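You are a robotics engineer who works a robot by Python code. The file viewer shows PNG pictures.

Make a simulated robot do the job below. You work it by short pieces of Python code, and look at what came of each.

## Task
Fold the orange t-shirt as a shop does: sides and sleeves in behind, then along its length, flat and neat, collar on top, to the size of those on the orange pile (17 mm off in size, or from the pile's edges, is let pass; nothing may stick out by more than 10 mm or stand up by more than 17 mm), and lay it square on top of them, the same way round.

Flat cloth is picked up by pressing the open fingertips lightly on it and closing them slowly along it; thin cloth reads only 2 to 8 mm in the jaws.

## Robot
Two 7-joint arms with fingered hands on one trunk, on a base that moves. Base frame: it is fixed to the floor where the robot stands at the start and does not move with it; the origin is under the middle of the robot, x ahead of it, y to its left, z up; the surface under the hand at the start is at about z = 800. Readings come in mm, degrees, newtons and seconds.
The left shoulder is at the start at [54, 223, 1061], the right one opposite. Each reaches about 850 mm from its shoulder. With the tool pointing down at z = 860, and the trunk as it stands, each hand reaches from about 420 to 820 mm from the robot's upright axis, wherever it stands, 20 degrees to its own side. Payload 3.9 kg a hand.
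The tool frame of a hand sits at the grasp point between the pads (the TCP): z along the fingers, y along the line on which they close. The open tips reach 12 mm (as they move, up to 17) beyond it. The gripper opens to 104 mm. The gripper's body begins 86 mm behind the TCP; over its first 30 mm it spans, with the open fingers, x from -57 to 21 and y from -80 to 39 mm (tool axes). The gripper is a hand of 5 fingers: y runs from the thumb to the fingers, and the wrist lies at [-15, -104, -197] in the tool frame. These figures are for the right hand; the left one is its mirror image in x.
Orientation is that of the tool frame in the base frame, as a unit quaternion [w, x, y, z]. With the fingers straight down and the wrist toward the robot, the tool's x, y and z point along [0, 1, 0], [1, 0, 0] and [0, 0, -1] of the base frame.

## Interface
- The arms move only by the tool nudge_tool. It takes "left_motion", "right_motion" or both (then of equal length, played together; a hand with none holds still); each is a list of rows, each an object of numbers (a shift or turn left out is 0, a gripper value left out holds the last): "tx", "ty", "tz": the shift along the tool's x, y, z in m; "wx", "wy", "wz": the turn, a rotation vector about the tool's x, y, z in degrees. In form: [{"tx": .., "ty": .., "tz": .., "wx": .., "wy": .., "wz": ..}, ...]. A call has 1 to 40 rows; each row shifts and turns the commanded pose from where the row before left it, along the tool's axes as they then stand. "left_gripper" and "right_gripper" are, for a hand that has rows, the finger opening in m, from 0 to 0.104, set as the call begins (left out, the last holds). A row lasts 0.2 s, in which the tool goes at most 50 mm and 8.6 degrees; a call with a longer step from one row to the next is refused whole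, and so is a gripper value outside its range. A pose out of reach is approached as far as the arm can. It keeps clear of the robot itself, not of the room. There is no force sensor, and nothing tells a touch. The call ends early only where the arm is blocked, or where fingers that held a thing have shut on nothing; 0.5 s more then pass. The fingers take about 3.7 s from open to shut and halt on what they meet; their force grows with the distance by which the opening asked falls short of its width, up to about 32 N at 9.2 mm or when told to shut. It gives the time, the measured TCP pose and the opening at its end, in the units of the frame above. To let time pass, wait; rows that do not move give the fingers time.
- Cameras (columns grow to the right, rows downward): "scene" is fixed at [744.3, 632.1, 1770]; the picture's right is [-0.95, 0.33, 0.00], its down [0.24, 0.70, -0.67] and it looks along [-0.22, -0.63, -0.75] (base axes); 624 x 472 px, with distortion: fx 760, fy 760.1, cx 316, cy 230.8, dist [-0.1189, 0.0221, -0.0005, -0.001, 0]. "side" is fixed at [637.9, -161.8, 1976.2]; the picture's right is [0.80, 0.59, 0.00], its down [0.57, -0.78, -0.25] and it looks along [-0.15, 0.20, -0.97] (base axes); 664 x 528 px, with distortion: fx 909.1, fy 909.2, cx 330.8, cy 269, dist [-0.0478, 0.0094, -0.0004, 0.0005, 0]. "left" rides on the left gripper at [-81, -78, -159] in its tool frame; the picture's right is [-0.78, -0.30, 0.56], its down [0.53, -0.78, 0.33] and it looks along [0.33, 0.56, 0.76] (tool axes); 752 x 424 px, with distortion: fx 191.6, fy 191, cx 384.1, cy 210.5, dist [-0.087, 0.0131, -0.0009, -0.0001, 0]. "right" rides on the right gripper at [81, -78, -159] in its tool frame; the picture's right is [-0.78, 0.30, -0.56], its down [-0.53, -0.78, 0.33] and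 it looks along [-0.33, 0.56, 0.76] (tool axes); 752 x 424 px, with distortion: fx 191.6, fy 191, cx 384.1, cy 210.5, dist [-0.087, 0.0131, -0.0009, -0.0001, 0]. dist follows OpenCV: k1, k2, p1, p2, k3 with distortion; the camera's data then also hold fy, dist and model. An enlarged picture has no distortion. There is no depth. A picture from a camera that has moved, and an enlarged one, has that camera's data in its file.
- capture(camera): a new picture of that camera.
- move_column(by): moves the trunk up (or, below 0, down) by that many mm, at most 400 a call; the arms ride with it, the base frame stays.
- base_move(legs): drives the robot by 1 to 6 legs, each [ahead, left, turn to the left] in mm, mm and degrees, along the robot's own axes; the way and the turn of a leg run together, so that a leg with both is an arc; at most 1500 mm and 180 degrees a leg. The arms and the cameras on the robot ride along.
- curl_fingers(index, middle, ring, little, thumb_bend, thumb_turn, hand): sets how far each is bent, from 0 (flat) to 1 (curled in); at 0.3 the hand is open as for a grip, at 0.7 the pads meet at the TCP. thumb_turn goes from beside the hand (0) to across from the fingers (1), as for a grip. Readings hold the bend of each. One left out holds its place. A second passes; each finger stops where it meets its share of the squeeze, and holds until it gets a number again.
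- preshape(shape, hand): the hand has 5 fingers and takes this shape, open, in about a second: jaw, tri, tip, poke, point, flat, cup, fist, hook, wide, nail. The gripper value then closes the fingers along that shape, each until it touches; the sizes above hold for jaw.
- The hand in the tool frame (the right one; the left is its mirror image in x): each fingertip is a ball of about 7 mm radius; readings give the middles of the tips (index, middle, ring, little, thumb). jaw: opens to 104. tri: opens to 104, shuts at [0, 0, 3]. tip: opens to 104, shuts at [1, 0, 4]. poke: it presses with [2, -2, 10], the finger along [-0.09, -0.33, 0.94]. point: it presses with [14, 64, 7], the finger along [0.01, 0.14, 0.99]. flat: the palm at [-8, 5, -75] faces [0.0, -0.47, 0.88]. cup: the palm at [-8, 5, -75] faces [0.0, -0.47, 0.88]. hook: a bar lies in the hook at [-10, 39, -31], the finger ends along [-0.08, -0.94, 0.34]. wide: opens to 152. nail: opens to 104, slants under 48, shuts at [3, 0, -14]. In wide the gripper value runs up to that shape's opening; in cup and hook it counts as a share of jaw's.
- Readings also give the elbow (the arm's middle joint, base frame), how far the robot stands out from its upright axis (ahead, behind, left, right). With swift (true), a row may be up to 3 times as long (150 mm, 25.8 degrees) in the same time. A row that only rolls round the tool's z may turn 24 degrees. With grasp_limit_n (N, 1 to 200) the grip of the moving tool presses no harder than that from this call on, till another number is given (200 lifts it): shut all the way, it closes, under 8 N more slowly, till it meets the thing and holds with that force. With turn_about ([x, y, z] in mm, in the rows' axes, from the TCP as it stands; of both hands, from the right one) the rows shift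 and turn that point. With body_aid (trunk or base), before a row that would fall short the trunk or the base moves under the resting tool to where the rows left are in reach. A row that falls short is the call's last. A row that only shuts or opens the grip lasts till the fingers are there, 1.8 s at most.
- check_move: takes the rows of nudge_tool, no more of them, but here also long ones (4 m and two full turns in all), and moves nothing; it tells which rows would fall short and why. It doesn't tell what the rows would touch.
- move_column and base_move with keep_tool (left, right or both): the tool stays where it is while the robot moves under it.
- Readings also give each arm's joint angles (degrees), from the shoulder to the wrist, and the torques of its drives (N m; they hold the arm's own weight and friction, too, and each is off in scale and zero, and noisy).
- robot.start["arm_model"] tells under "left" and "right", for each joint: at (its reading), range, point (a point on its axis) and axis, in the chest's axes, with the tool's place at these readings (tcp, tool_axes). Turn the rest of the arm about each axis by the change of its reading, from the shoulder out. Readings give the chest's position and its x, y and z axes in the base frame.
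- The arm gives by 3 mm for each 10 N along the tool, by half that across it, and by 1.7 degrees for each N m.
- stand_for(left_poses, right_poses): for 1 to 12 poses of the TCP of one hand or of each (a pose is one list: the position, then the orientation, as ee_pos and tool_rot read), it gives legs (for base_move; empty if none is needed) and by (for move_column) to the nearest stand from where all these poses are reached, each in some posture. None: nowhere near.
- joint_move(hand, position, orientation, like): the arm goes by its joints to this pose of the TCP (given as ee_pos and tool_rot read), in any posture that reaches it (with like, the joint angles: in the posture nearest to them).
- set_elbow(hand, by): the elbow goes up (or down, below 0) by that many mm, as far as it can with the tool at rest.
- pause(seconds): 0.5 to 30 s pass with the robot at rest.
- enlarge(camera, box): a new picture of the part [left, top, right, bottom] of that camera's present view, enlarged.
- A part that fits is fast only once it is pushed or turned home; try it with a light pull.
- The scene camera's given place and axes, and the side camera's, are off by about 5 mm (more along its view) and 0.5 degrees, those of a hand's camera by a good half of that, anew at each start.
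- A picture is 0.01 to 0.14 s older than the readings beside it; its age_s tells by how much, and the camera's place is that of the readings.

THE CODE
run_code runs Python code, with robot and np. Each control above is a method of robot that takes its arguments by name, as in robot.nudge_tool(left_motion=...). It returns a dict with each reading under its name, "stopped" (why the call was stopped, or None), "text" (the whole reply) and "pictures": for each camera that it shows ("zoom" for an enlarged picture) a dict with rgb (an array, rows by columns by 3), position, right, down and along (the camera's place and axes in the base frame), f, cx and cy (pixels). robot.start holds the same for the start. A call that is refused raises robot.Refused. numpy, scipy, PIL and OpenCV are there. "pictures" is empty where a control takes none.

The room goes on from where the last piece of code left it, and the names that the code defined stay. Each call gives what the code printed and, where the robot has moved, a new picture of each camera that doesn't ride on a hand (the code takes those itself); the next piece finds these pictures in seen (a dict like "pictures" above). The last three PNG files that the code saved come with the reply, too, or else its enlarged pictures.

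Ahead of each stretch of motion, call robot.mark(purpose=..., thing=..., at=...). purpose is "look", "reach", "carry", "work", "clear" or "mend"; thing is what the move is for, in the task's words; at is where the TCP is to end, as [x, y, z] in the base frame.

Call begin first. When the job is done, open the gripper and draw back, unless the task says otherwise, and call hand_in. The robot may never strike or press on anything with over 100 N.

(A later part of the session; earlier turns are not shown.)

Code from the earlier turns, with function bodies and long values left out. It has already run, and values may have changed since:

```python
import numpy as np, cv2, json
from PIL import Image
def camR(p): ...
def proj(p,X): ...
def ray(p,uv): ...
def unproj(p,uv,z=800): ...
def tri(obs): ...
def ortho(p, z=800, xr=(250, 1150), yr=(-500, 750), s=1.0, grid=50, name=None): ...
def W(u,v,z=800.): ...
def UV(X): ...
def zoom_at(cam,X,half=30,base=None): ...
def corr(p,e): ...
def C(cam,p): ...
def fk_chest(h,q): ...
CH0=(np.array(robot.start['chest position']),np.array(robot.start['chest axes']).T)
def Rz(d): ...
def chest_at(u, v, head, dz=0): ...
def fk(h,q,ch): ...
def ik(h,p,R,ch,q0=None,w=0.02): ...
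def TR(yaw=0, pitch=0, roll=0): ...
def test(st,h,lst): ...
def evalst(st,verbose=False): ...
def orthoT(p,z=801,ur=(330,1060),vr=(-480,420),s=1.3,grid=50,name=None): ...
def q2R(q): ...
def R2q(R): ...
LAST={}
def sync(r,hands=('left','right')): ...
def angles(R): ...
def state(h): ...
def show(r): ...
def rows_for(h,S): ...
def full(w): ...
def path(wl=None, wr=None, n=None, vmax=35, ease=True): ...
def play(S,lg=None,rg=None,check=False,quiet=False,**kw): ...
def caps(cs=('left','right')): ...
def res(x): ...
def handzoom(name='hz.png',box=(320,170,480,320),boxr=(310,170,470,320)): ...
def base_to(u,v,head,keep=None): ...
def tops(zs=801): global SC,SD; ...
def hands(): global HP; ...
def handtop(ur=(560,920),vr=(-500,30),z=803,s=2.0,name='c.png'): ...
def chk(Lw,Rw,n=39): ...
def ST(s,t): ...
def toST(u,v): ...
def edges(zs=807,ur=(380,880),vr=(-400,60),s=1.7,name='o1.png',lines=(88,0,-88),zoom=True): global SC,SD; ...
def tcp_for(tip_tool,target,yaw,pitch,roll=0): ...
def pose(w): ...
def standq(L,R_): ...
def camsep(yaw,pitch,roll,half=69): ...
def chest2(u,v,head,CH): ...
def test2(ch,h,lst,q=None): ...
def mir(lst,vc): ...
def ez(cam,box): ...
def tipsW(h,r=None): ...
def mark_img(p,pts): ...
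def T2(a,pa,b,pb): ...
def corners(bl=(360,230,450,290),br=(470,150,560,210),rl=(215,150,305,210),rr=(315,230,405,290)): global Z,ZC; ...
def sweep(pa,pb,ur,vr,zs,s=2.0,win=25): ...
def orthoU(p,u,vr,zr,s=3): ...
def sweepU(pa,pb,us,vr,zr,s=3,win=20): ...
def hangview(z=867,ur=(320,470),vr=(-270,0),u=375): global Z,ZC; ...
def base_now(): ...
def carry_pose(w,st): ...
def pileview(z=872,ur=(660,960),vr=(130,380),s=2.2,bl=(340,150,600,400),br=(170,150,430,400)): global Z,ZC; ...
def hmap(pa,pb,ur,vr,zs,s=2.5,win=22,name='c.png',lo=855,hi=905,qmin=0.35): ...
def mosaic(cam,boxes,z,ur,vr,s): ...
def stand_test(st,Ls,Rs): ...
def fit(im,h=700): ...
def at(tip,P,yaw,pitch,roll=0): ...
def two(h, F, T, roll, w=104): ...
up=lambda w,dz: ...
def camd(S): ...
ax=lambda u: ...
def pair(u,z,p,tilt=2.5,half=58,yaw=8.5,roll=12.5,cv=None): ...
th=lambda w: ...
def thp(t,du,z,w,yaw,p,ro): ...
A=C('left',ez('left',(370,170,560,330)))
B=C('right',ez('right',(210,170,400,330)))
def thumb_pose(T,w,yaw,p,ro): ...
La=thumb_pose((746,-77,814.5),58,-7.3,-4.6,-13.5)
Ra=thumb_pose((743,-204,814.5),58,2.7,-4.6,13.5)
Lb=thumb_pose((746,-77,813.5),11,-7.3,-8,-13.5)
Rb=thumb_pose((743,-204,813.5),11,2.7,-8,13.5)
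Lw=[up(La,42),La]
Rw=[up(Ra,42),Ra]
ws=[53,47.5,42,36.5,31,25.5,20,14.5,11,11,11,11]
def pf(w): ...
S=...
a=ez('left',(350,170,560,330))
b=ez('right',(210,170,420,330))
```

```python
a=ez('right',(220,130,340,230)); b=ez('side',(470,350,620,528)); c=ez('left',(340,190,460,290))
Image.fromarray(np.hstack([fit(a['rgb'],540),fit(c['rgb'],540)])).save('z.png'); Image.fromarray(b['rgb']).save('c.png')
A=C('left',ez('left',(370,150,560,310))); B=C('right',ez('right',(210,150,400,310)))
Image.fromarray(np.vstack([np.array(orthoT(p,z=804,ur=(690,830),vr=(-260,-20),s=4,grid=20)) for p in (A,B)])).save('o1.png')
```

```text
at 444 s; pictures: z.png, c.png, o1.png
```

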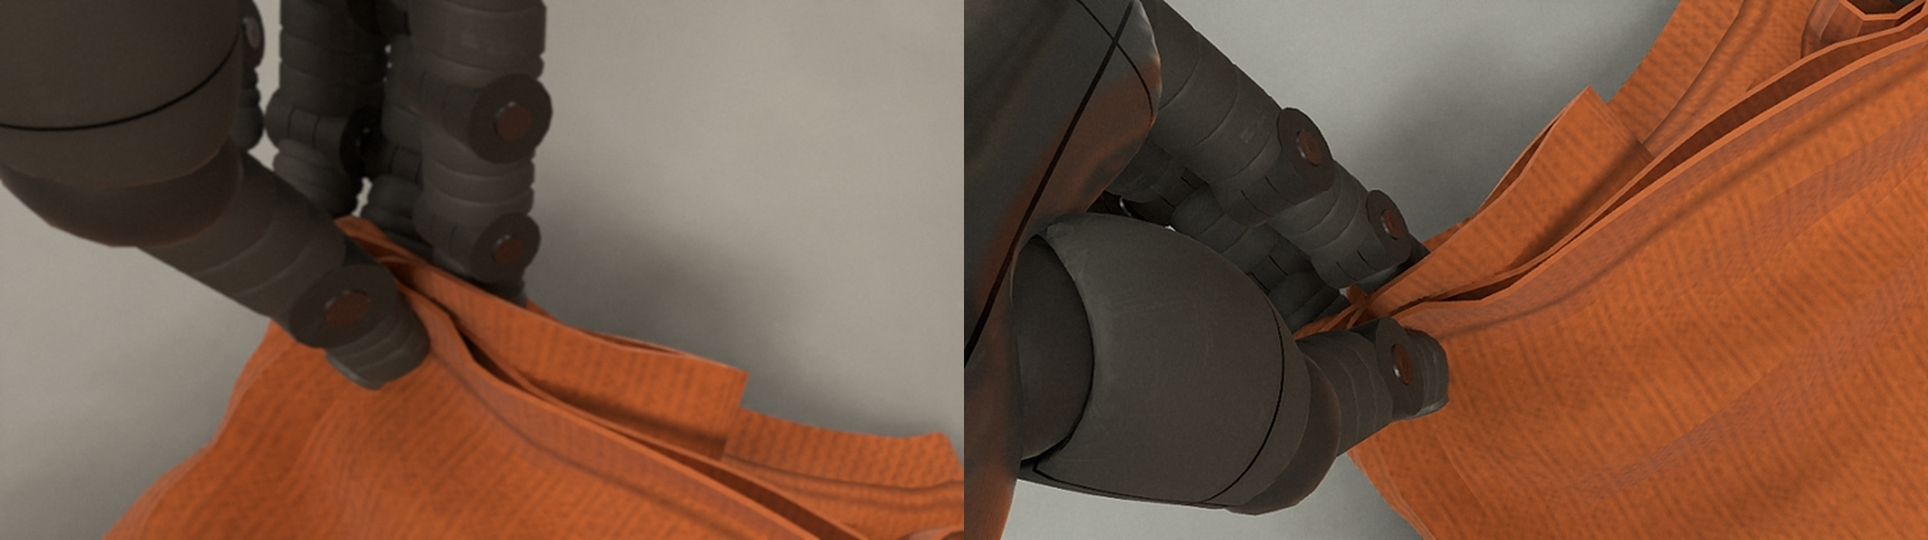

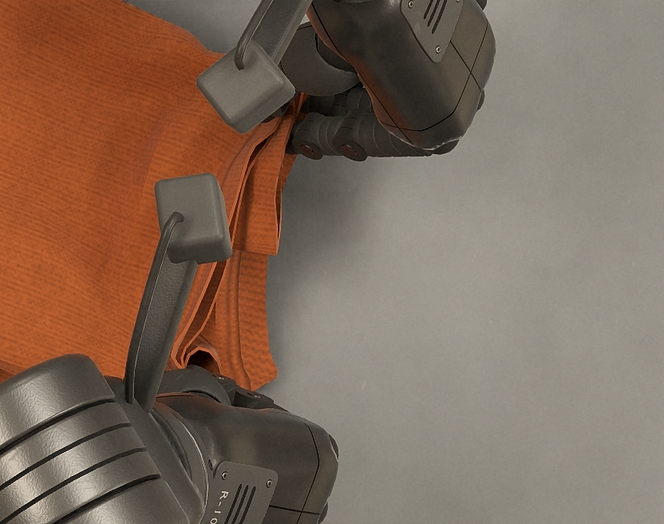

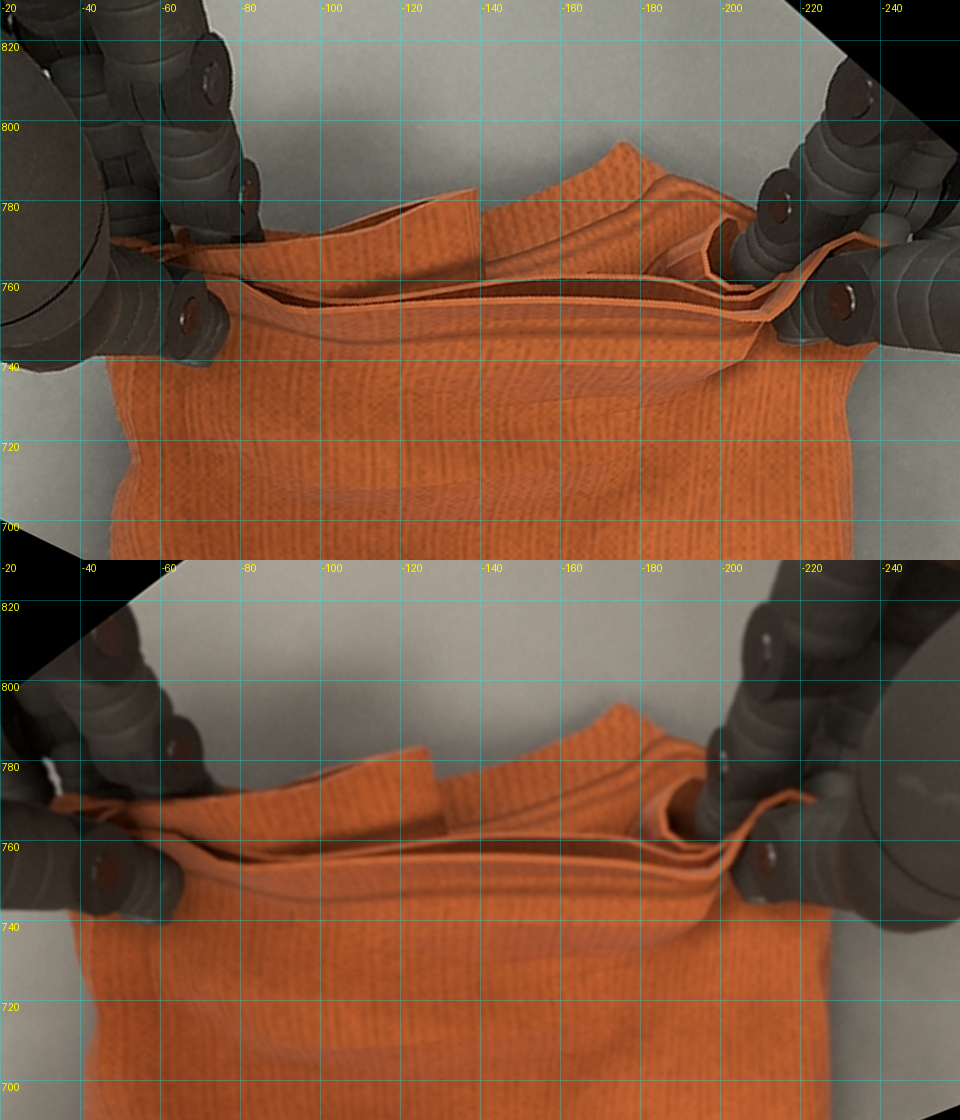

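```python
robot.mark(purpose='mend',thing='folded orange t-shirt right corner',at=W(745,-200,815).tolist())
Lw=[(759,-78,824,-7.3,-14,-13.5)]; Rw=[thumb_pose((743,-204,828),4,2.7,-12,13.5)]
r=play(path(Lw,Rw,n=4),quiet=True)
Rw=[thumb_pose((744,-204,829),30,2.7,-6,14),thumb_pose((744,-204,832),58,2.7,-2,14.5)]
S=path(None,Rw,n=10,ease=False)
R2=[thumb_pose((740,-203,842),58,2.7,-4,15),thumb_pose((731,-200,842),58,2.7,-6,15.5)]
r=play(S,rg=58,quiet=True)
r=play(path(None,R2,n=4))
print(camd({'left':[state('left')],'right':[state('right')]}))
A=C('left',ez('left',(370,150,560,310))); B=C('right',ez('right',(210,150,400,310)))
Image.fromarray(np.vstack([np.array(orthoT(p,z=806,ur=(690,830),vr=(-260,-20),s=4,grid=20)) for p in (A,B)])).save('o1.png')
Image.fromarray(ez('scene',(70,310,230,470))['rgb']).save('c.png')
print(UV(tipsW('right')))
```

```text
t 449.7 stopped None
left uv [759.2 -77.9 824.3] ang [ -7.4 -13.9 -13.6] dcmd [0.2 0.1 0.3] w 0.0
   q [ 73.5  19.1 -51.   75.9  53.  -84.6  40.7] tq [16.44, -0.69, 4.81, 4.37, -0.11, 0.52, 0.13] elb [485.3 172.8 939. ]
   tips [[-6.9, 3.9, 4.6], [13.9, 3.7, 4.0], [27.4, -0.5, 0.3], [43.5, 2.0, -11.7], [0.0, -12.0, 3.6]] bend [0.68, 0.7, 0.72, 0.72, 0.7, 1.0]
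right uv [ 768.3 -199.7  840.7] ang [ 2.8 -6.1 15.5] dcmd [ 0.7 -0.6 -0.4] w 57.8
   q [  88.4   27.5  -77.8   82.4 -116.9   65.9 -121.1] tq [11.04, 0.42, 6.98, 2.0, -0.45, -0.54, 0.01] elb [ 487.8 -499.6 1011.1]
   tips [[6.0, 35.9, 4.2], [-11.2, 36.3, 3.8], [-27.3, 37.0, 0.5], [-42.2, 39.0, -11.9], [-0.2, -36.9, 2.5]] bend [0.48, 0.47, 0.48, 0.47, 0.48, 1.0]
[54.]
[[ 803.4 -191.1  834.5]
 [ 804.1 -207.7  830.2]
 [ 805.5 -224.1  829.1]
 [ 809.2 -241.6  836.8]
 [ 731.4 -201.1  842.2]]
at 450 s; pictures: scene, side, o1.png, c.png
```

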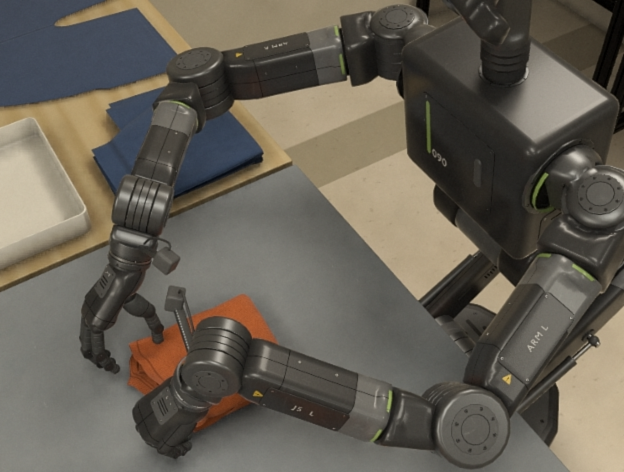

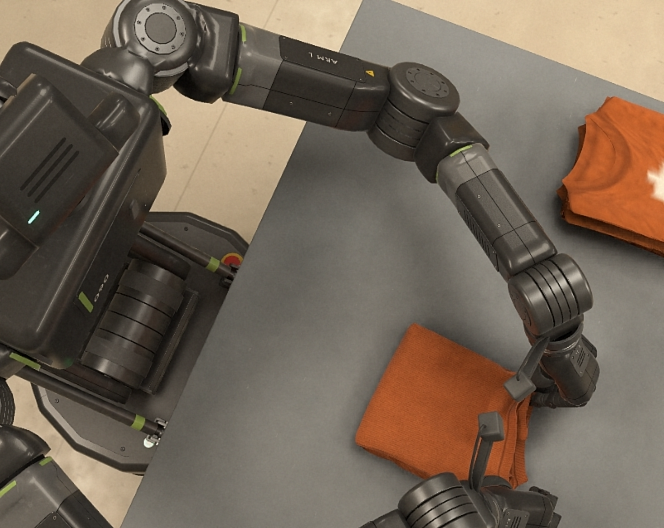

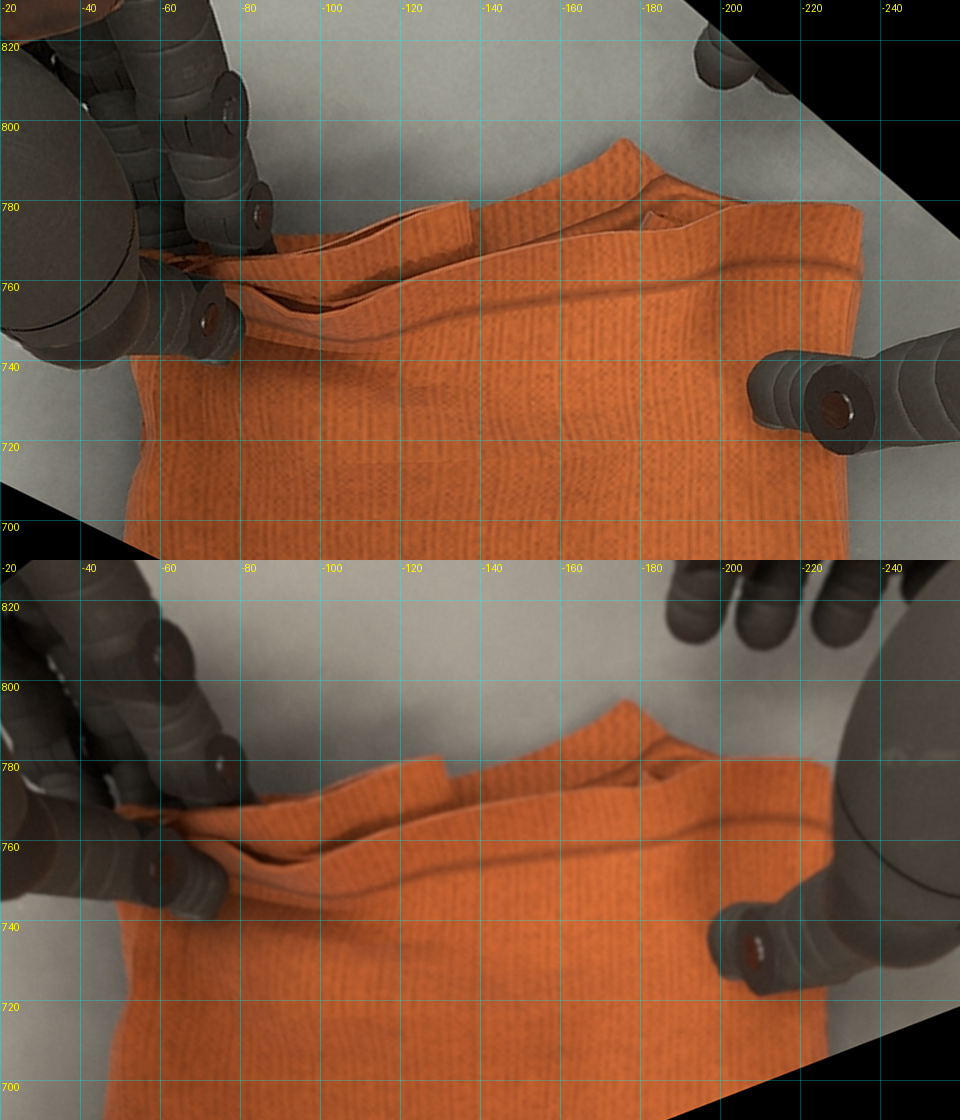

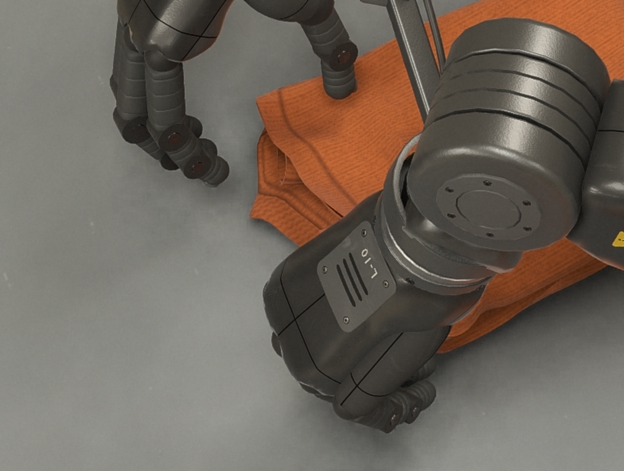

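```python
def pf(w): return -min(17,np.degrees(np.arcsin(8.5/(w+15))))
T=(728,-197,815.5)
ws=[53,47.5,42,36.5,31,25.5,20,14.5,11,11,11,11]
Ra=thumb_pose(T,58,2.7,pf(58),16)
S={'right':np.array([thumb_pose(T,w,2.7,pf(w),16) for w in ws])}
print(camd({'left':[state('left')]*13,'right':np.vstack([Ra,S['right']])}))
r=play(path(None,[Ra],n=5),quiet=True); print(UV(tipsW('right')))
r=play(S,rg=0)
print(UV(tipsW('right')))
b=S['right'][-1]
r=play(path([(755,-78,856,-7.3,-11,-13.5)],[(b[0]-3,b[1],852,b[3],-11,15.5)],n=6))
a=ez('left',(350,150,560,310)); b=ez('right',(210,150,420,310))
Image.fromarray(np.hstack([fit(a['rgb'],540),fit(b['rgb'],540)])).save('z.png')
Image.fromarray(ez('scene',(70,310,230,470))['rgb']).save('c.png')
```

```text
[54. 54. 54. 54. 54. 53. 52. 51. 50. 50. 50. 50. 50.]
[[ 801.4 -188.5  813. ]
 [ 801.9 -204.7  808.6]
 [ 802.4 -221.   808.8]
 [ 807.2 -239.   815.3]
 [ 729.4 -198.4  820.4]]
t 454.2 stopped None
left uv [758.8 -77.9 824.7] ang [ -7.4 -13.8 -13.6] dcmd [-0.2  0.1  0.7] w 0.0
   q [ 73.6  19.1 -51.   75.8  53.  -84.5  40.6] tq [16.38, -0.76, 5.1, 3.93, -0.14, 0.6, 0.09] elb [485.  171.8 939. ]
   tips [[-6.9, 3.9, 4.6], [13.9, 3.7, 4.0], [27.4, -0.5, 0.3], [43.5, 2.0, -11.7], [0.0, -12.0, 3.6]] bend [0.68, 0.7, 0.72, 0.72, 0.7, 1.0]
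right uv [ 741.8 -197.7  817.3] ang [  2.9 -17.   16. ] dcmd [ 0.5 -0.5  2.8] w 0.0
   q [  87.3   25.6  -77.8   78.2 -108.6   71.2 -123.8] tq [9.62, -0.09, 4.92, 0.89, -0.29, -0.34, -0.23] elb [ 491.1 -490.1 1005. ]
   tips [[6.6, 4.7, 4.9], [-7.9, 3.8, 4.8], [-28.2, 1.3, 0.3], [-42.4, 1.8, -13.8], [2.0, -12.5, 4.0]] bend [0.68, 0.7, 0.71, 0.72, 0.68, 1.0]
[[ 745.  -189.8  813.2]
 [ 743.7 -203.9  809.7]
 [ 742.  -224.7  809.2]
 [ 746.2 -242.1  818.3]
 [ 728.7 -195.3  817.8]]
t 456.2 stopped None
left uv [754.9 -77.7 856.6] ang [ -7.4 -11.1 -13.6] dcmd [-0.1  0.3  0.6] w 0.0
   q [ 74.9  20.3 -49.7  80.6  52.7 -86.7  42.7] tq [16.3, -0.22, 5.65, 4.21, -0.14, 0.68, 0.07] elb [486.9 179.6 947. ]
   tips [[-6.9, 3.9, 4.6], [13.9, 3.7, 4.0], [27.4, -0.5, 0.3], [43.5, 2.0, -11.7], [0.0, -12.0, 3.6]] bend [0.68, 0.7, 0.72, 0.72, 0.7, 1.0]
right uv [ 738.5 -198.5  852.1] ang [  2.9 -11.1  15.4] dcmd [ 0.2 -1.3  0.1] w 0.0
   q [  89.8   28.5  -77.4   85.9 -112.3   71.5 -119.3] tq [11.0, 0.32, 7.03, 0.97, -0.37, -0.46, -0.12] elb [ 486.4 -505.4 1020. ]
   tips [[6.0, 6.7, 5.0], [-10.5, 4.0, 6.0], [-28.2, 1.3, 0.3], [-42.4, 1.8, -13.8], [2.3, -10.8, 2.8]] bend [0.67, 0.7, 0.71, 0.72, 0.68, 1.0]
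at 459 s; pictures: scene, side, z.png, c.png
```

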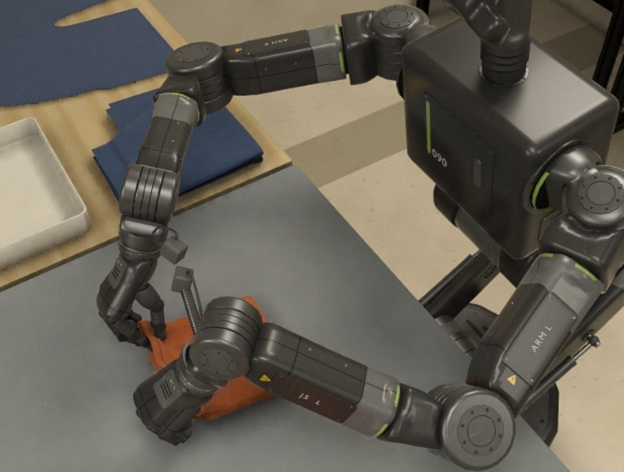

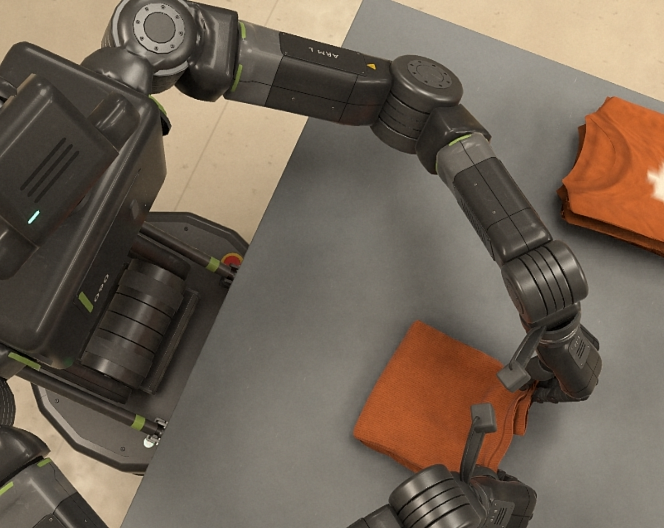

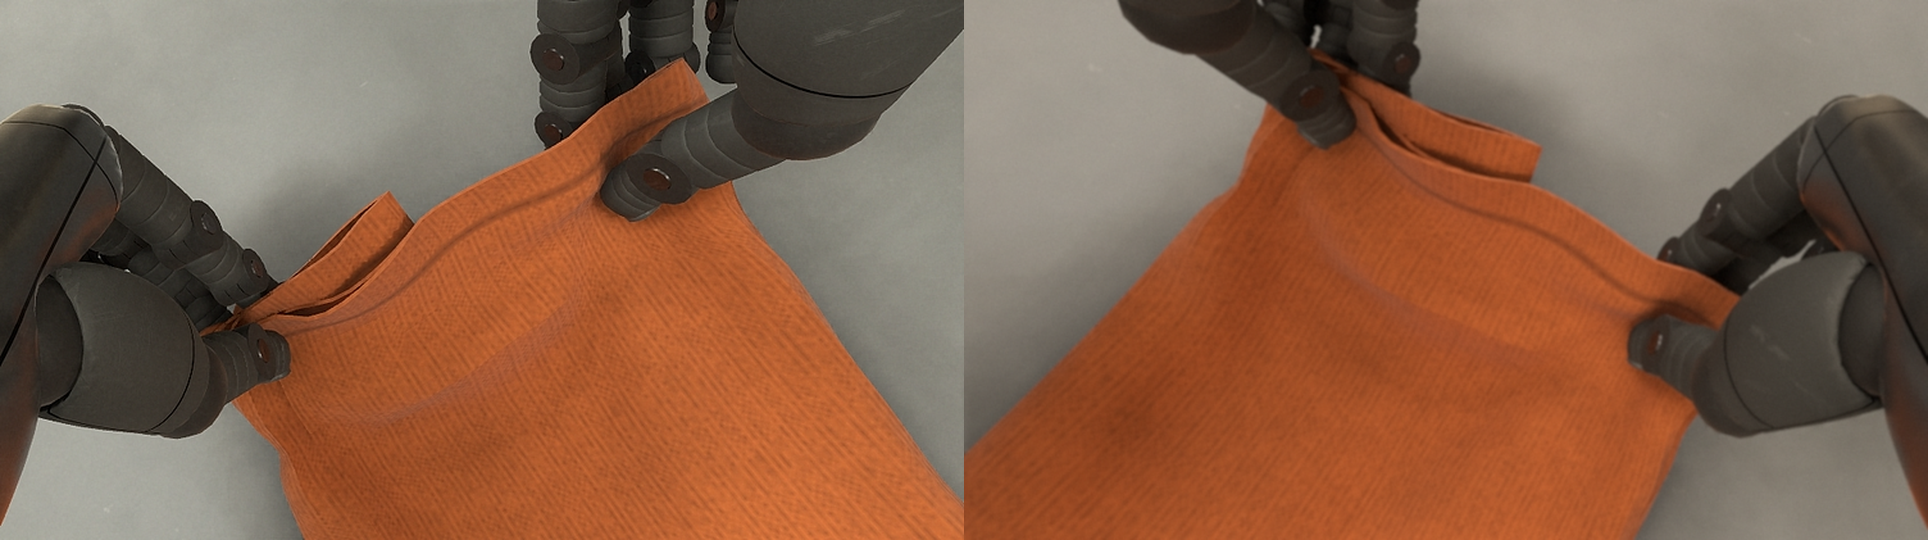

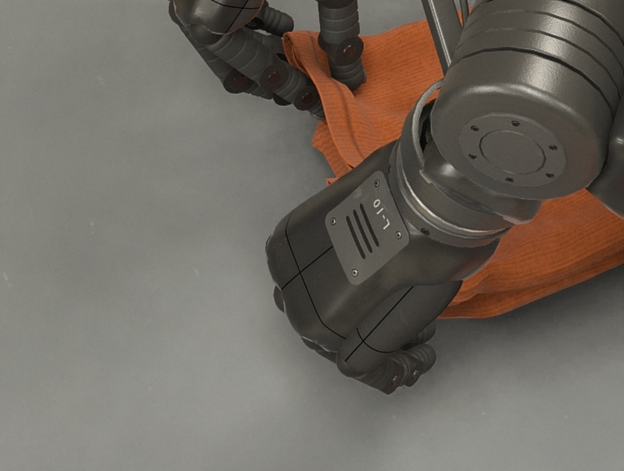

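```python
robot.mark(purpose='carry',thing='folded orange t-shirt',at=W(735,190,872).tolist())
Lw=[(742,-77,890,-7.3,-5,-13.5),(716,-76,928,-7.3,2,-13)]; Rw=[(727,-197,888,2.7,-5,14.5),(703,-196,926,2.7,2,13.5)]
print(camd(path(Lw,Rw))); assert chk(Lw,Rw,n=8)
r=play(path(Lw,Rw,n=8))
a=ez('left',(350,150,560,310)); b=ez('right',(210,150,420,310))
Image.fromarray(np.hstack([fit(a['rgb'],540),fit(b['rgb'],540)])).save('z.png')
Image.fromarray(np.hstack([fit(ez('scene',(110,250,300,440))['rgb'],700),fit(ez('side',(420,330,600,520))['rgb'],700)])).save('c.png')
```

```text
[52. 52. 52. 52. 51. 51.]
every row is in reach
t 461.0 stopped None
left uv [716.6 -75.5 928.4] ang [ -7.    1.8 -12.9] dcmd [0.6 0.5 0.4] w 0.0
   q [ 75.5  26.8 -47.8 102.   48.4 -89.6  52.1] tq [15.33, -0.26, 5.97, 2.77, -0.42, 0.57, 0.09] elb [475.7 215.1 955. ]
   tips [[-6.9, 3.9, 4.6], [14.1, 4.3, 5.6], [27.4, -0.5, 0.3], [43.5, 2.0, -11.7], [0.0, -12.0, 3.6]] bend [0.68, 0.7, 0.72, 0.72, 0.7, 1.0]
right uv [ 703.1 -196.6  925.1] ang [ 2.6  1.5 13.4] dcmd [ 0.1 -0.6 -0.9] w 0.0
   q [  95.3   34.   -76.2  104.9 -121.4   76.2 -107.4] tq [10.29, 0.25, 6.91, -0.16, -0.72, -0.49, -0.13] elb [ 474.7 -533.5 1048. ]
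   tips [[6.7, 6.3, 5.7], [-10.5, 4.0, 6.0], [-28.2, 1.3, 0.3], [-42.4, 1.8, -13.8], [2.3, -10.8, 2.8]] bend [0.66, 0.7, 0.71, 0.72, 0.68, 1.0]
at 462 s; pictures: scene, side, z.png, c.png
```

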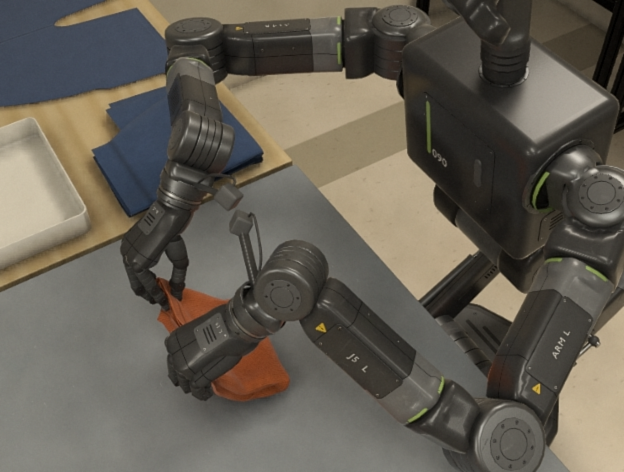

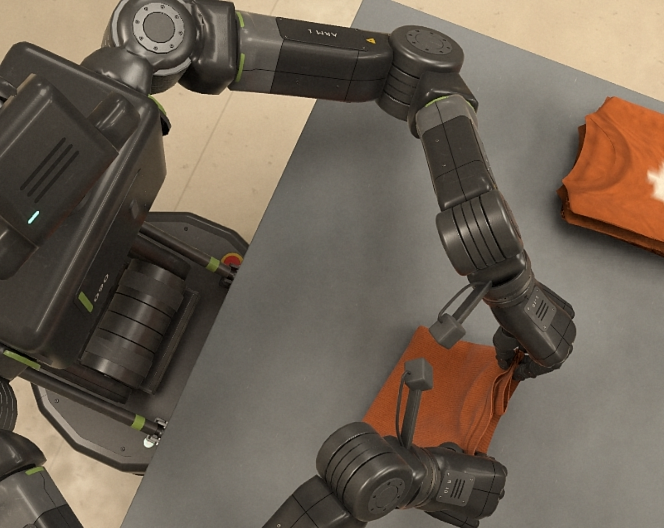

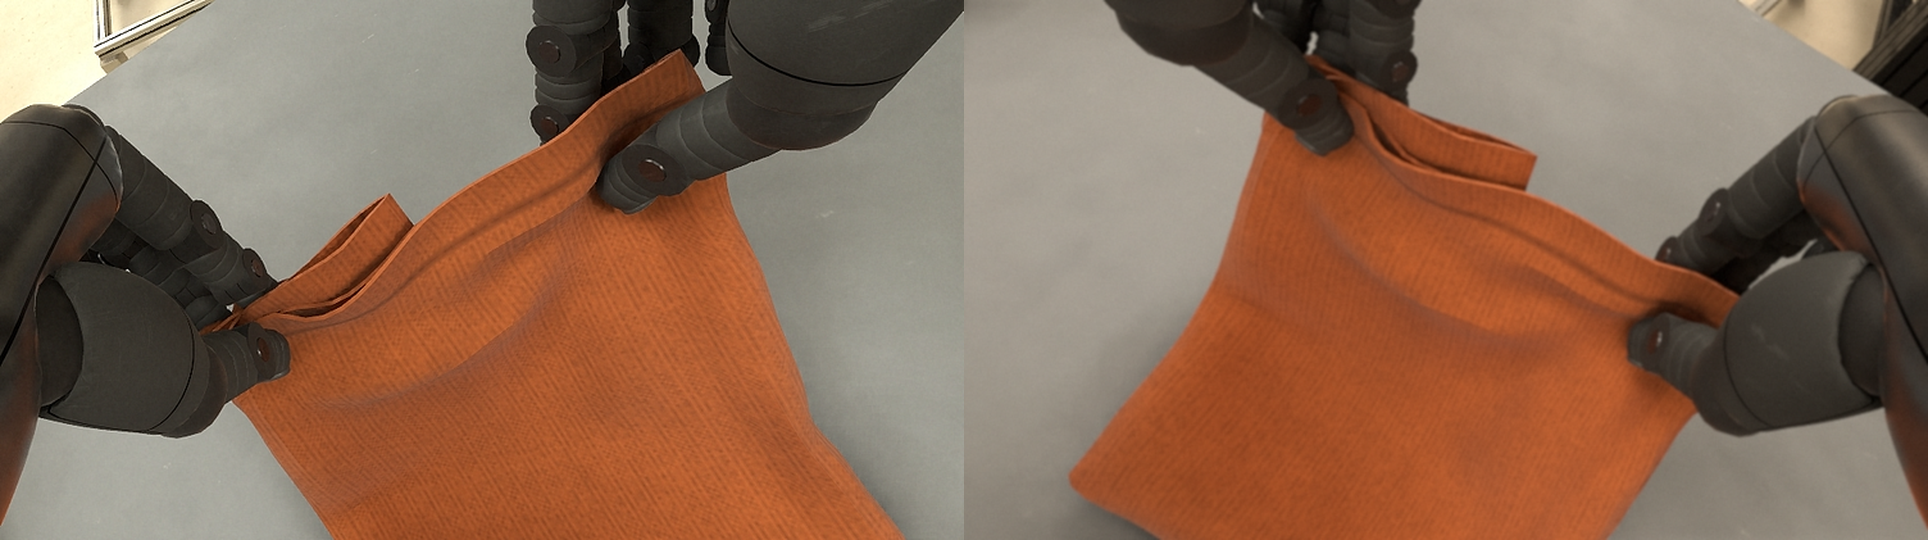

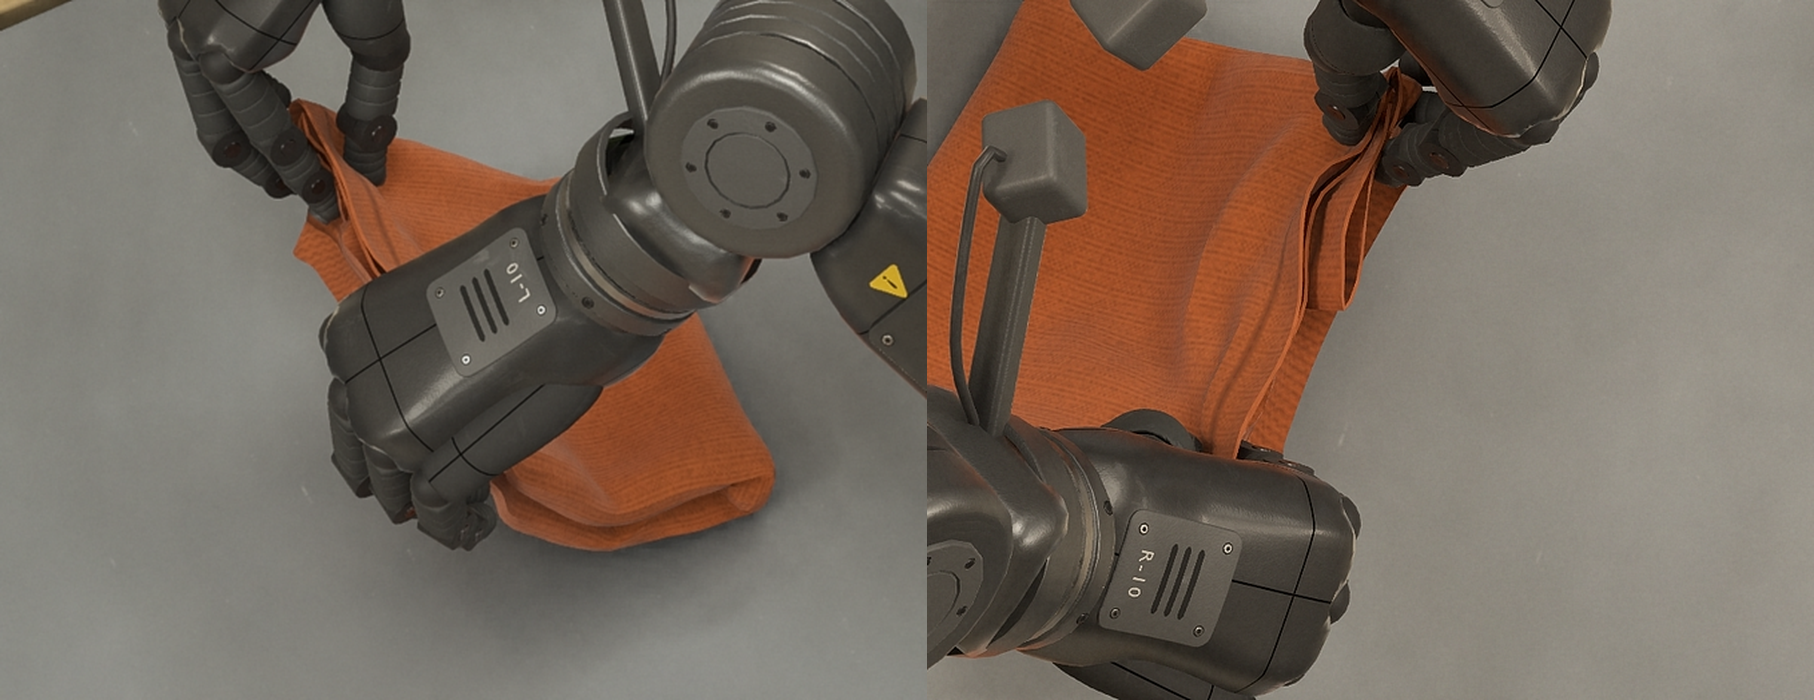

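```python
def lay(u,z,p,vc=252.5,du=4.3,dz=0,yaw=5,roll=12):
    return (u-du,vc+63.5,z+dz,-yaw,p,-roll),(u+du,vc-56.5,z-dz,yaw,p,roll)
P=[lay(800,1062,22,du=0,dz=4),lay(950,1058,25,du=0,dz=4),lay(945,1017,25,du=0,dz=4),lay(845,980,30),lay(795,920,38),lay(765,884,42),lay(720,884,42),lay(690,930,30)]
Ls=[p[0] for p in P]; Rs=[p[1] for p in P]
print(camd({'left':Ls,'right':Rs}))
for st in [(175,130,5),(175,130,10),(160,155,5),(150,170,5),(150,170,8),(140,190,3),(185,110,12)]:
    print('leg',round(np.hypot(385-st[0],357-st[1])),end=' '); stand_test(st,Ls,Rs)
Lw=[(690,-74,975,-6,10,-12.5),(672,-73,1020,-5,17,-12),(668,-73,1064,-5,22,-12)]; Rw=[(682,-194.5,970,4,10,12.5),(670,-193.5,1013,5,17,12),(668,-193.5,1056,5,22,12)]
print(camd(path(Lw,Rw))); chk(Lw,Rw,n=12)
```

```text
[52. 54. 54. 55. 58. 59. 59. 55.]
leg 309 (175, 130, 5)
   [0.0, 0.0, 0.0, 0.0, 0.0, 0.0, 0.0, 0.0]
   [0.0, 0.0, 0.0, 0.0, 0.3, 9.0, 4.1, 0.0]
leg 309 (175, 130, 10)
   [0.0, 0.0, 0.0, 0.0, 0.0, 0.0, 0.0, 0.0]
   [0.0, 0.0, 0.0, 0.0, 0.3, 10.8, 5.8, 0.0]
leg 302 (160, 155, 5)
   [0.0, 0.0, 0.0, 0.0, 0.0, 0.0, 0.0, 0.0]
   [0.0, 0.0, 0.0, 0.0, 4.9, 16.2, 12.4, 0.0]
leg 300 (150, 170, 5)
   [0.0, 0.0, 0.0, 0.0, 0.0, 0.0, 0.0, 0.0]
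   [0.0, 0.0, 0.0, 0.0, 8.1, 20.3, 17.2, 0.0]
leg 300 (150, 170, 8)
   [0.0, 0.1, 0.0, 0.0, 0.0, 0.0, 0.0, 0.0]
   [0.0, 0.0, 0.0, 0.0, 8.9, 21.5, 18.4, 0.0]
leg 297 (140, 190, 3)
   [0.0, 0.0, 0.0, 0.0, 0.0, 0.0, 0.0, 0.0]
   [0.0, 0.0, 0.0, 0.0, 11.6, 24.6, 22.4, 0.0]
leg 318 (185, 110, 12)
   [0.0, 0.0, 0.0, 0.0, 0.0, 0.0, 0.0, 0.0]
   [0.0, 0.0, 0.0, 0.0, 0.1, 5.6, 0.0, 0.0]
[51. 51. 51. 51. 51. 52. 53. 53.]
every row is in reach
at 462 s; pictures: scene, side
```

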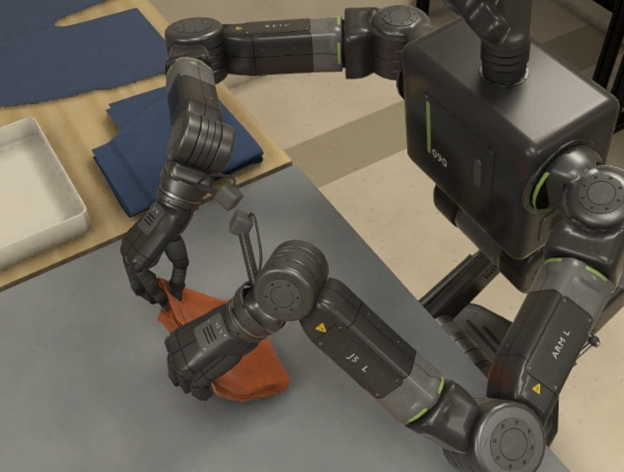

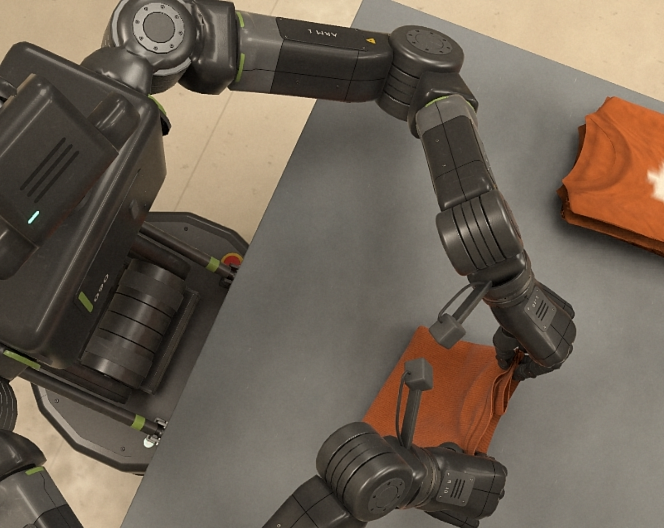

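```python
P=[lay(950,1058,25,du=0,dz=4),lay(945,1017,25,du=0,dz=4),lay(845,980,30),lay(795,920,36),lay(765,884,40),lay(720,884,40)]
Ls=[p[0] for p in P]; Rs=[p[1] for p in P]
test2(chest2(175,130,5,CH0),'right',Rs)
def worst(st,CH=CH0):
    ch=chest2(*st,CH); out=[]
    for h,l in(('left',Ls),('right',Rs)):
        q=LAST['r'][h+'_joint angles']; es=[]
        for (u,v,z,*o) in l:
            q,e=ik(h,W(u,v,z),TR(*o),ch,q); es.append(e)
        out.append(np.round(es,1))
    return out
for st in [(175,90,5),(175,90,10),(175,60,10),(185,60,15),(150,90,8),(150,130,0),(175,130,0),(175,130,-5),(175,90,0),(130,100,5)]:
    print(st,*worst(st))
```

```text
right (950, 196.0, 1054, 5, 25, 12) err 0.0 [ 106.    8.  -78.   51. -130.   52. -126.] elbow [ 573.  -83. 1108.]
right (945, 196.0, 1013, 5, 25, 12) err 0.0 [ 102.   10.  -80.   56. -135.   51. -120.] elbow [ 575.  -95. 1085.]
right (849.3, 196.0, 980, 5, 30, 12) err 0.0 [  96.   21.  -80.   90. -154.   65. -100.] elbow [ 568. -158. 1048.]
right (799.3, 196.0, 920, 5, 36, 12) err 0.1 [ 121.   14. -127.  104. -161.   62.  -50.] elbow [ 554. -127. 1174.]
right (769.3, 196.0, 884, 5, 40, 12) err 6.1 [ 129.   -1. -144.  108. -161.   68.  -26.] elbow [ 536.  -44. 1212.]
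right (724.3, 196.0, 884, 5, 40, 12) err 1.6 [ 131.   -3. -144.  117. -161.   76.  -21.] elbow [ 529.  -32. 1223.]
(175, 90, 5) [0. 0. 0. 0. 0. 0.] [0.  0.  0.  0.1 0.  0. ]
(175, 90, 10) [0. 0. 0. 0. 0. 0.] [0.  0.  0.  0.1 0.  0. ]
(175, 60, 10) [0.1 0.  0.  0.  0.  0. ] [0. 0. 0. 0. 0. 0.]
(185, 60, 15) [0.1 0.  0.  0.  0.  0. ] [0. 0. 0. 0. 0. 0.]
(150, 90, 8) [0.1 0.  0.  0.  0.  0. ] [0.  0.  0.  0.1 0.1 0. ]
(150, 130, 0) [0. 0. 0. 0. 0. 0.] [0.1 0.  0.  0.1 6.5 3.1]
(175, 130, 0) [0. 0. 0. 0. 0. 0.] [0.  0.  0.  0.1 4.8 0.5]
(175, 130, -5) [0. 0. 0. 0. 0. 0.] [0.1 0.  0.  0.1 4.  0. ]
(175, 90, 0) [0. 0. 0. 0. 0. 0.] [0.1 0.  0.  0.1 0.  0. ]
(130, 100, 5) [0.9 0.  0.  0.  0.  0. ] [5.  0.  0.  0.1 2.3 0. ]
at 462 s; pictures: none, as the robot has not moved
```

```python
P=[lay(800,1062,22,du=0,dz=4),lay(950,1058,22,du=0,dz=4),lay(945,1017,22,du=0,dz=4),lay(845,980,26),lay(795,920,29),lay(765,884,30),lay(720,884,30),lay(690,930,22)]
Ls=[p[0] for p in P]; Rs=[p[1] for p in P]
for st in [(175,85,8)]:
    test2(chest2(*st,CH0),'right',Rs); test2(chest2(*st,CH0),'left',Ls)
r=play(path(Lw,Rw,vmax=22))
a=ez('left',(350,150,600,400)); b=ez('right',(170,150,420,400))
Image.fromarray(np.hstack([fit(a['rgb'],540),fit(b['rgb'],540)])).save('z.png')
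Image.fromarray(ez('scene',(110,170,360,420))['rgb']).save('c.png')
```

```text
right (800, 196.0, 1058, 5, 22, 12) err 0.0 [ 107.   17.  -77.   90. -136.   79. -102.] elbow [ 582. -161. 1113.]
right (950, 196.0, 1054, 5, 22, 12) err 0.0 [ 106.    3.  -75.   43. -130.   56. -128.] elbow [ 580.  -80. 1110.]
right (945, 196.0, 1013, 5, 22, 12) err 0.0 [ 103.    6.  -77.   50. -134.   55. -122.] elbow [ 585.  -95. 1087.]
right (849.3, 196.0, 980, 5, 26, 12) err 0.0 [  96.   17.  -79.   85. -150.   69. -102.] elbow [ 586. -159. 1052.]
right (799.3, 196.0, 920, 5, 29, 12) err 0.0 [  92.   20.  -87.   98. -161.   73.  -88.] elbow [ 582. -176. 1028.]
right (769.3, 196.0, 884, 5, 30, 12) err 0.0 [ 103.   18. -107.  104. -161.   73.  -68.] elbow [ 585. -167. 1078.]
right (724.3, 196.0, 884, 5, 30, 12) err 0.0 [ 104.   17. -108.  112. -161.   81.  -64.] elbow [ 585. -163. 1084.]
right (694.3, 196.0, 930, 5, 22, 12) err 0.0 [ 110.   18. -100.  115. -144.   82.  -70.] elbow [ 580. -169. 1118.]
left (800, 316.0, 1066, -5, 22, -12) err 0.0 [ 84.  32. -39.  92.  54. -75.  30.] elbow [ 449.  515. 1003.]
left (950, 316.0, 1062, -5, 22, -12) err 0.0 [ 98.  11. -40.  37.  56. -57.   3.] elbow [ 512.  406. 1074.]
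left (945, 316.0, 1021, -5, 22, -12) err 0.0 [ 92.  14. -41.  45.  54. -56.   7.] elbow [ 506.  422. 1038.]
left (840.7, 316.0, 980, -5, 26, -12) err 0.0 [ 72.  30. -37.  89.  45. -62.  26.] elbow [439. 501. 943.]
left (790.7, 316.0, 920, -5, 29, -12) err 0.0 [ 57.  36. -35. 103.  38. -56.  32.] elbow [383. 525. 893.]
left (760.7, 316.0, 884, -5, 30, -12) err 0.0 [ 48.  39. -34. 110.  34. -52.  34.] elbow [347. 534. 871.]
left (715.7, 316.0, 884, -5, 30, -12) err 0.0 [ 42.  44. -31. 119.  32. -55.  38.] elbow [315. 551. 868.]
left (685.7, 316.0, 930, -5, 22, -12) err 0.0 [ 52.  45. -30. 124.  44. -71.  41.] elbow [340. 562. 902.]
t 464.0 stopped None
left uv [ 668.5  -72.7 1064.3] ang [ -5.   21.9 -12.1] dcmd [0.5 0.3 0.3] w 0.0
   q [ 84.3  28.4 -42.6 120.2  42.3 -98.5  60.1] tq [13.25, 0.12, 5.44, 1.18, -0.98, 0.8, 0.2] elb [ 485.   224.2 1002. ]
   tips [[-6.4, 5.0, 5.6], [14.1, 4.3, 5.6], [27.4, -0.5, 0.3], [43.5, 2.0, -11.7], [0.1, -11.9, 4.3]] bend [0.68, 0.7, 0.72, 0.72, 0.7, 1.0]
right uv [ 667.7 -194.2 1055.4] ang [ 5.3 21.9 11.9] dcmd [-0.3 -0.7 -0.6] w 0.0
   q [ 105.4   37.2  -70.7  119.7 -128.4   81.9 -102.6] tq [8.88, -0.15, 6.58, -1.29, -1.2, -0.42, -0.01] elb [ 462.8 -549.2 1099. ]
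   tips [[6.3, 6.6, 5.3], [-10.5, 4.0, 6.0], [-28.2, 1.3, 0.3], [-42.4, 1.8, -13.8], [2.6, -9.1, 3.4]] bend [0.66, 0.7, 0.71, 0.72, 0.68, 1.0]
at 465 s; pictures: scene, side, z.png, c.png
```

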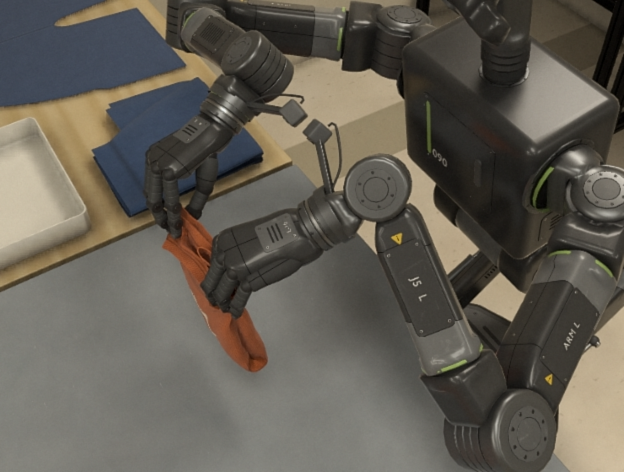

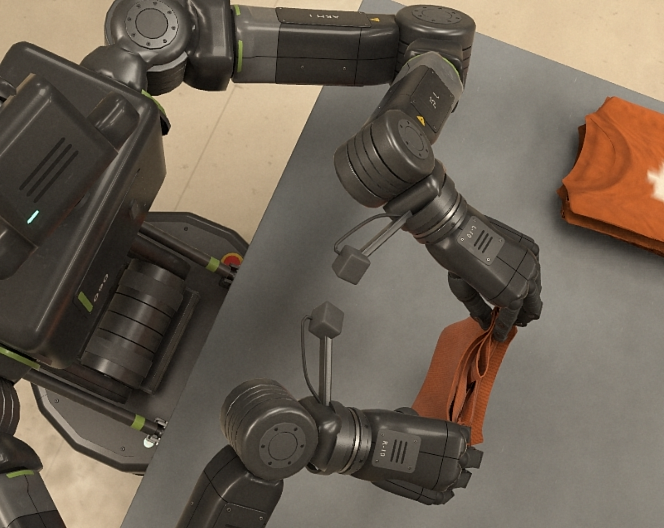

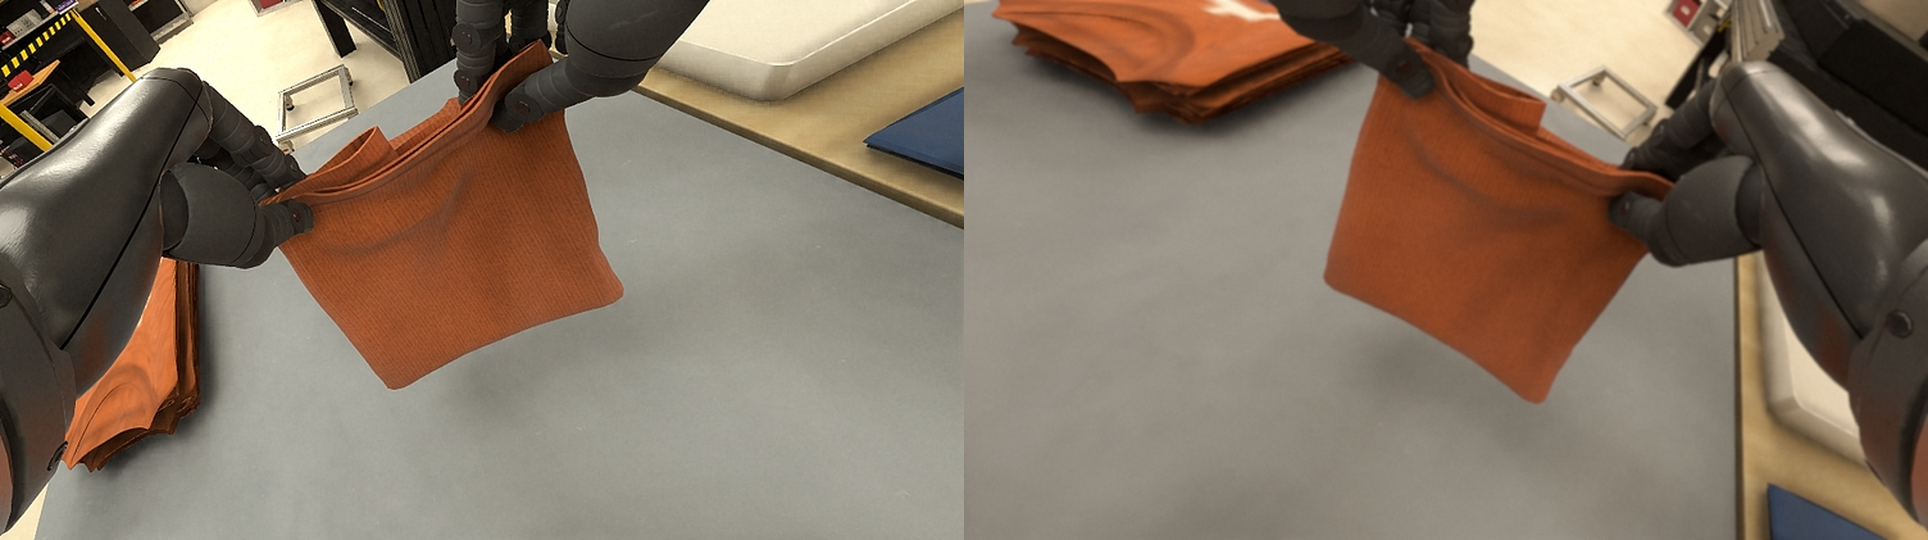

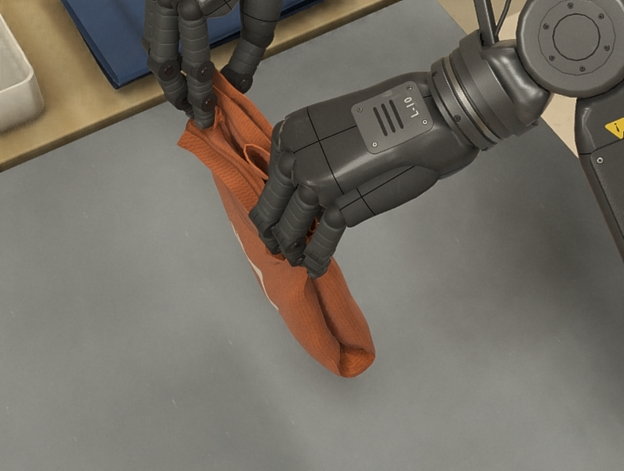

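```python
k=540/424; w0=fit(a['rgb'],540).shape[1]; print(a['rgb'].shape,w0)
A=C('left',a); B=C('right',b)
for pa,pb in [((395,388),(1327,283)),((622,297),(1540,403))]:
    print(T2(A,np.array(pa)/k,B,(np.array(pb)-[w0,0])/k))
Image.fromarray(np.hstack([orthoU(A,670,(-260,-10),(860,1090),s=3.5),orthoU(B,670,(-260,-10),(860,1090),s=3.5)])).save('c.png')
```

```text
(421, 752, 3) 964
(array([625.6, -58.8, 888.7]), array([-0. , -0.1]), array([-0. ,  0.1]))
(array([ 621.1, -225.3,  875.7]), array([-0.6, -0.8]), array([-0.5,  0.8]))
at 465 s; pictures: c.png
```

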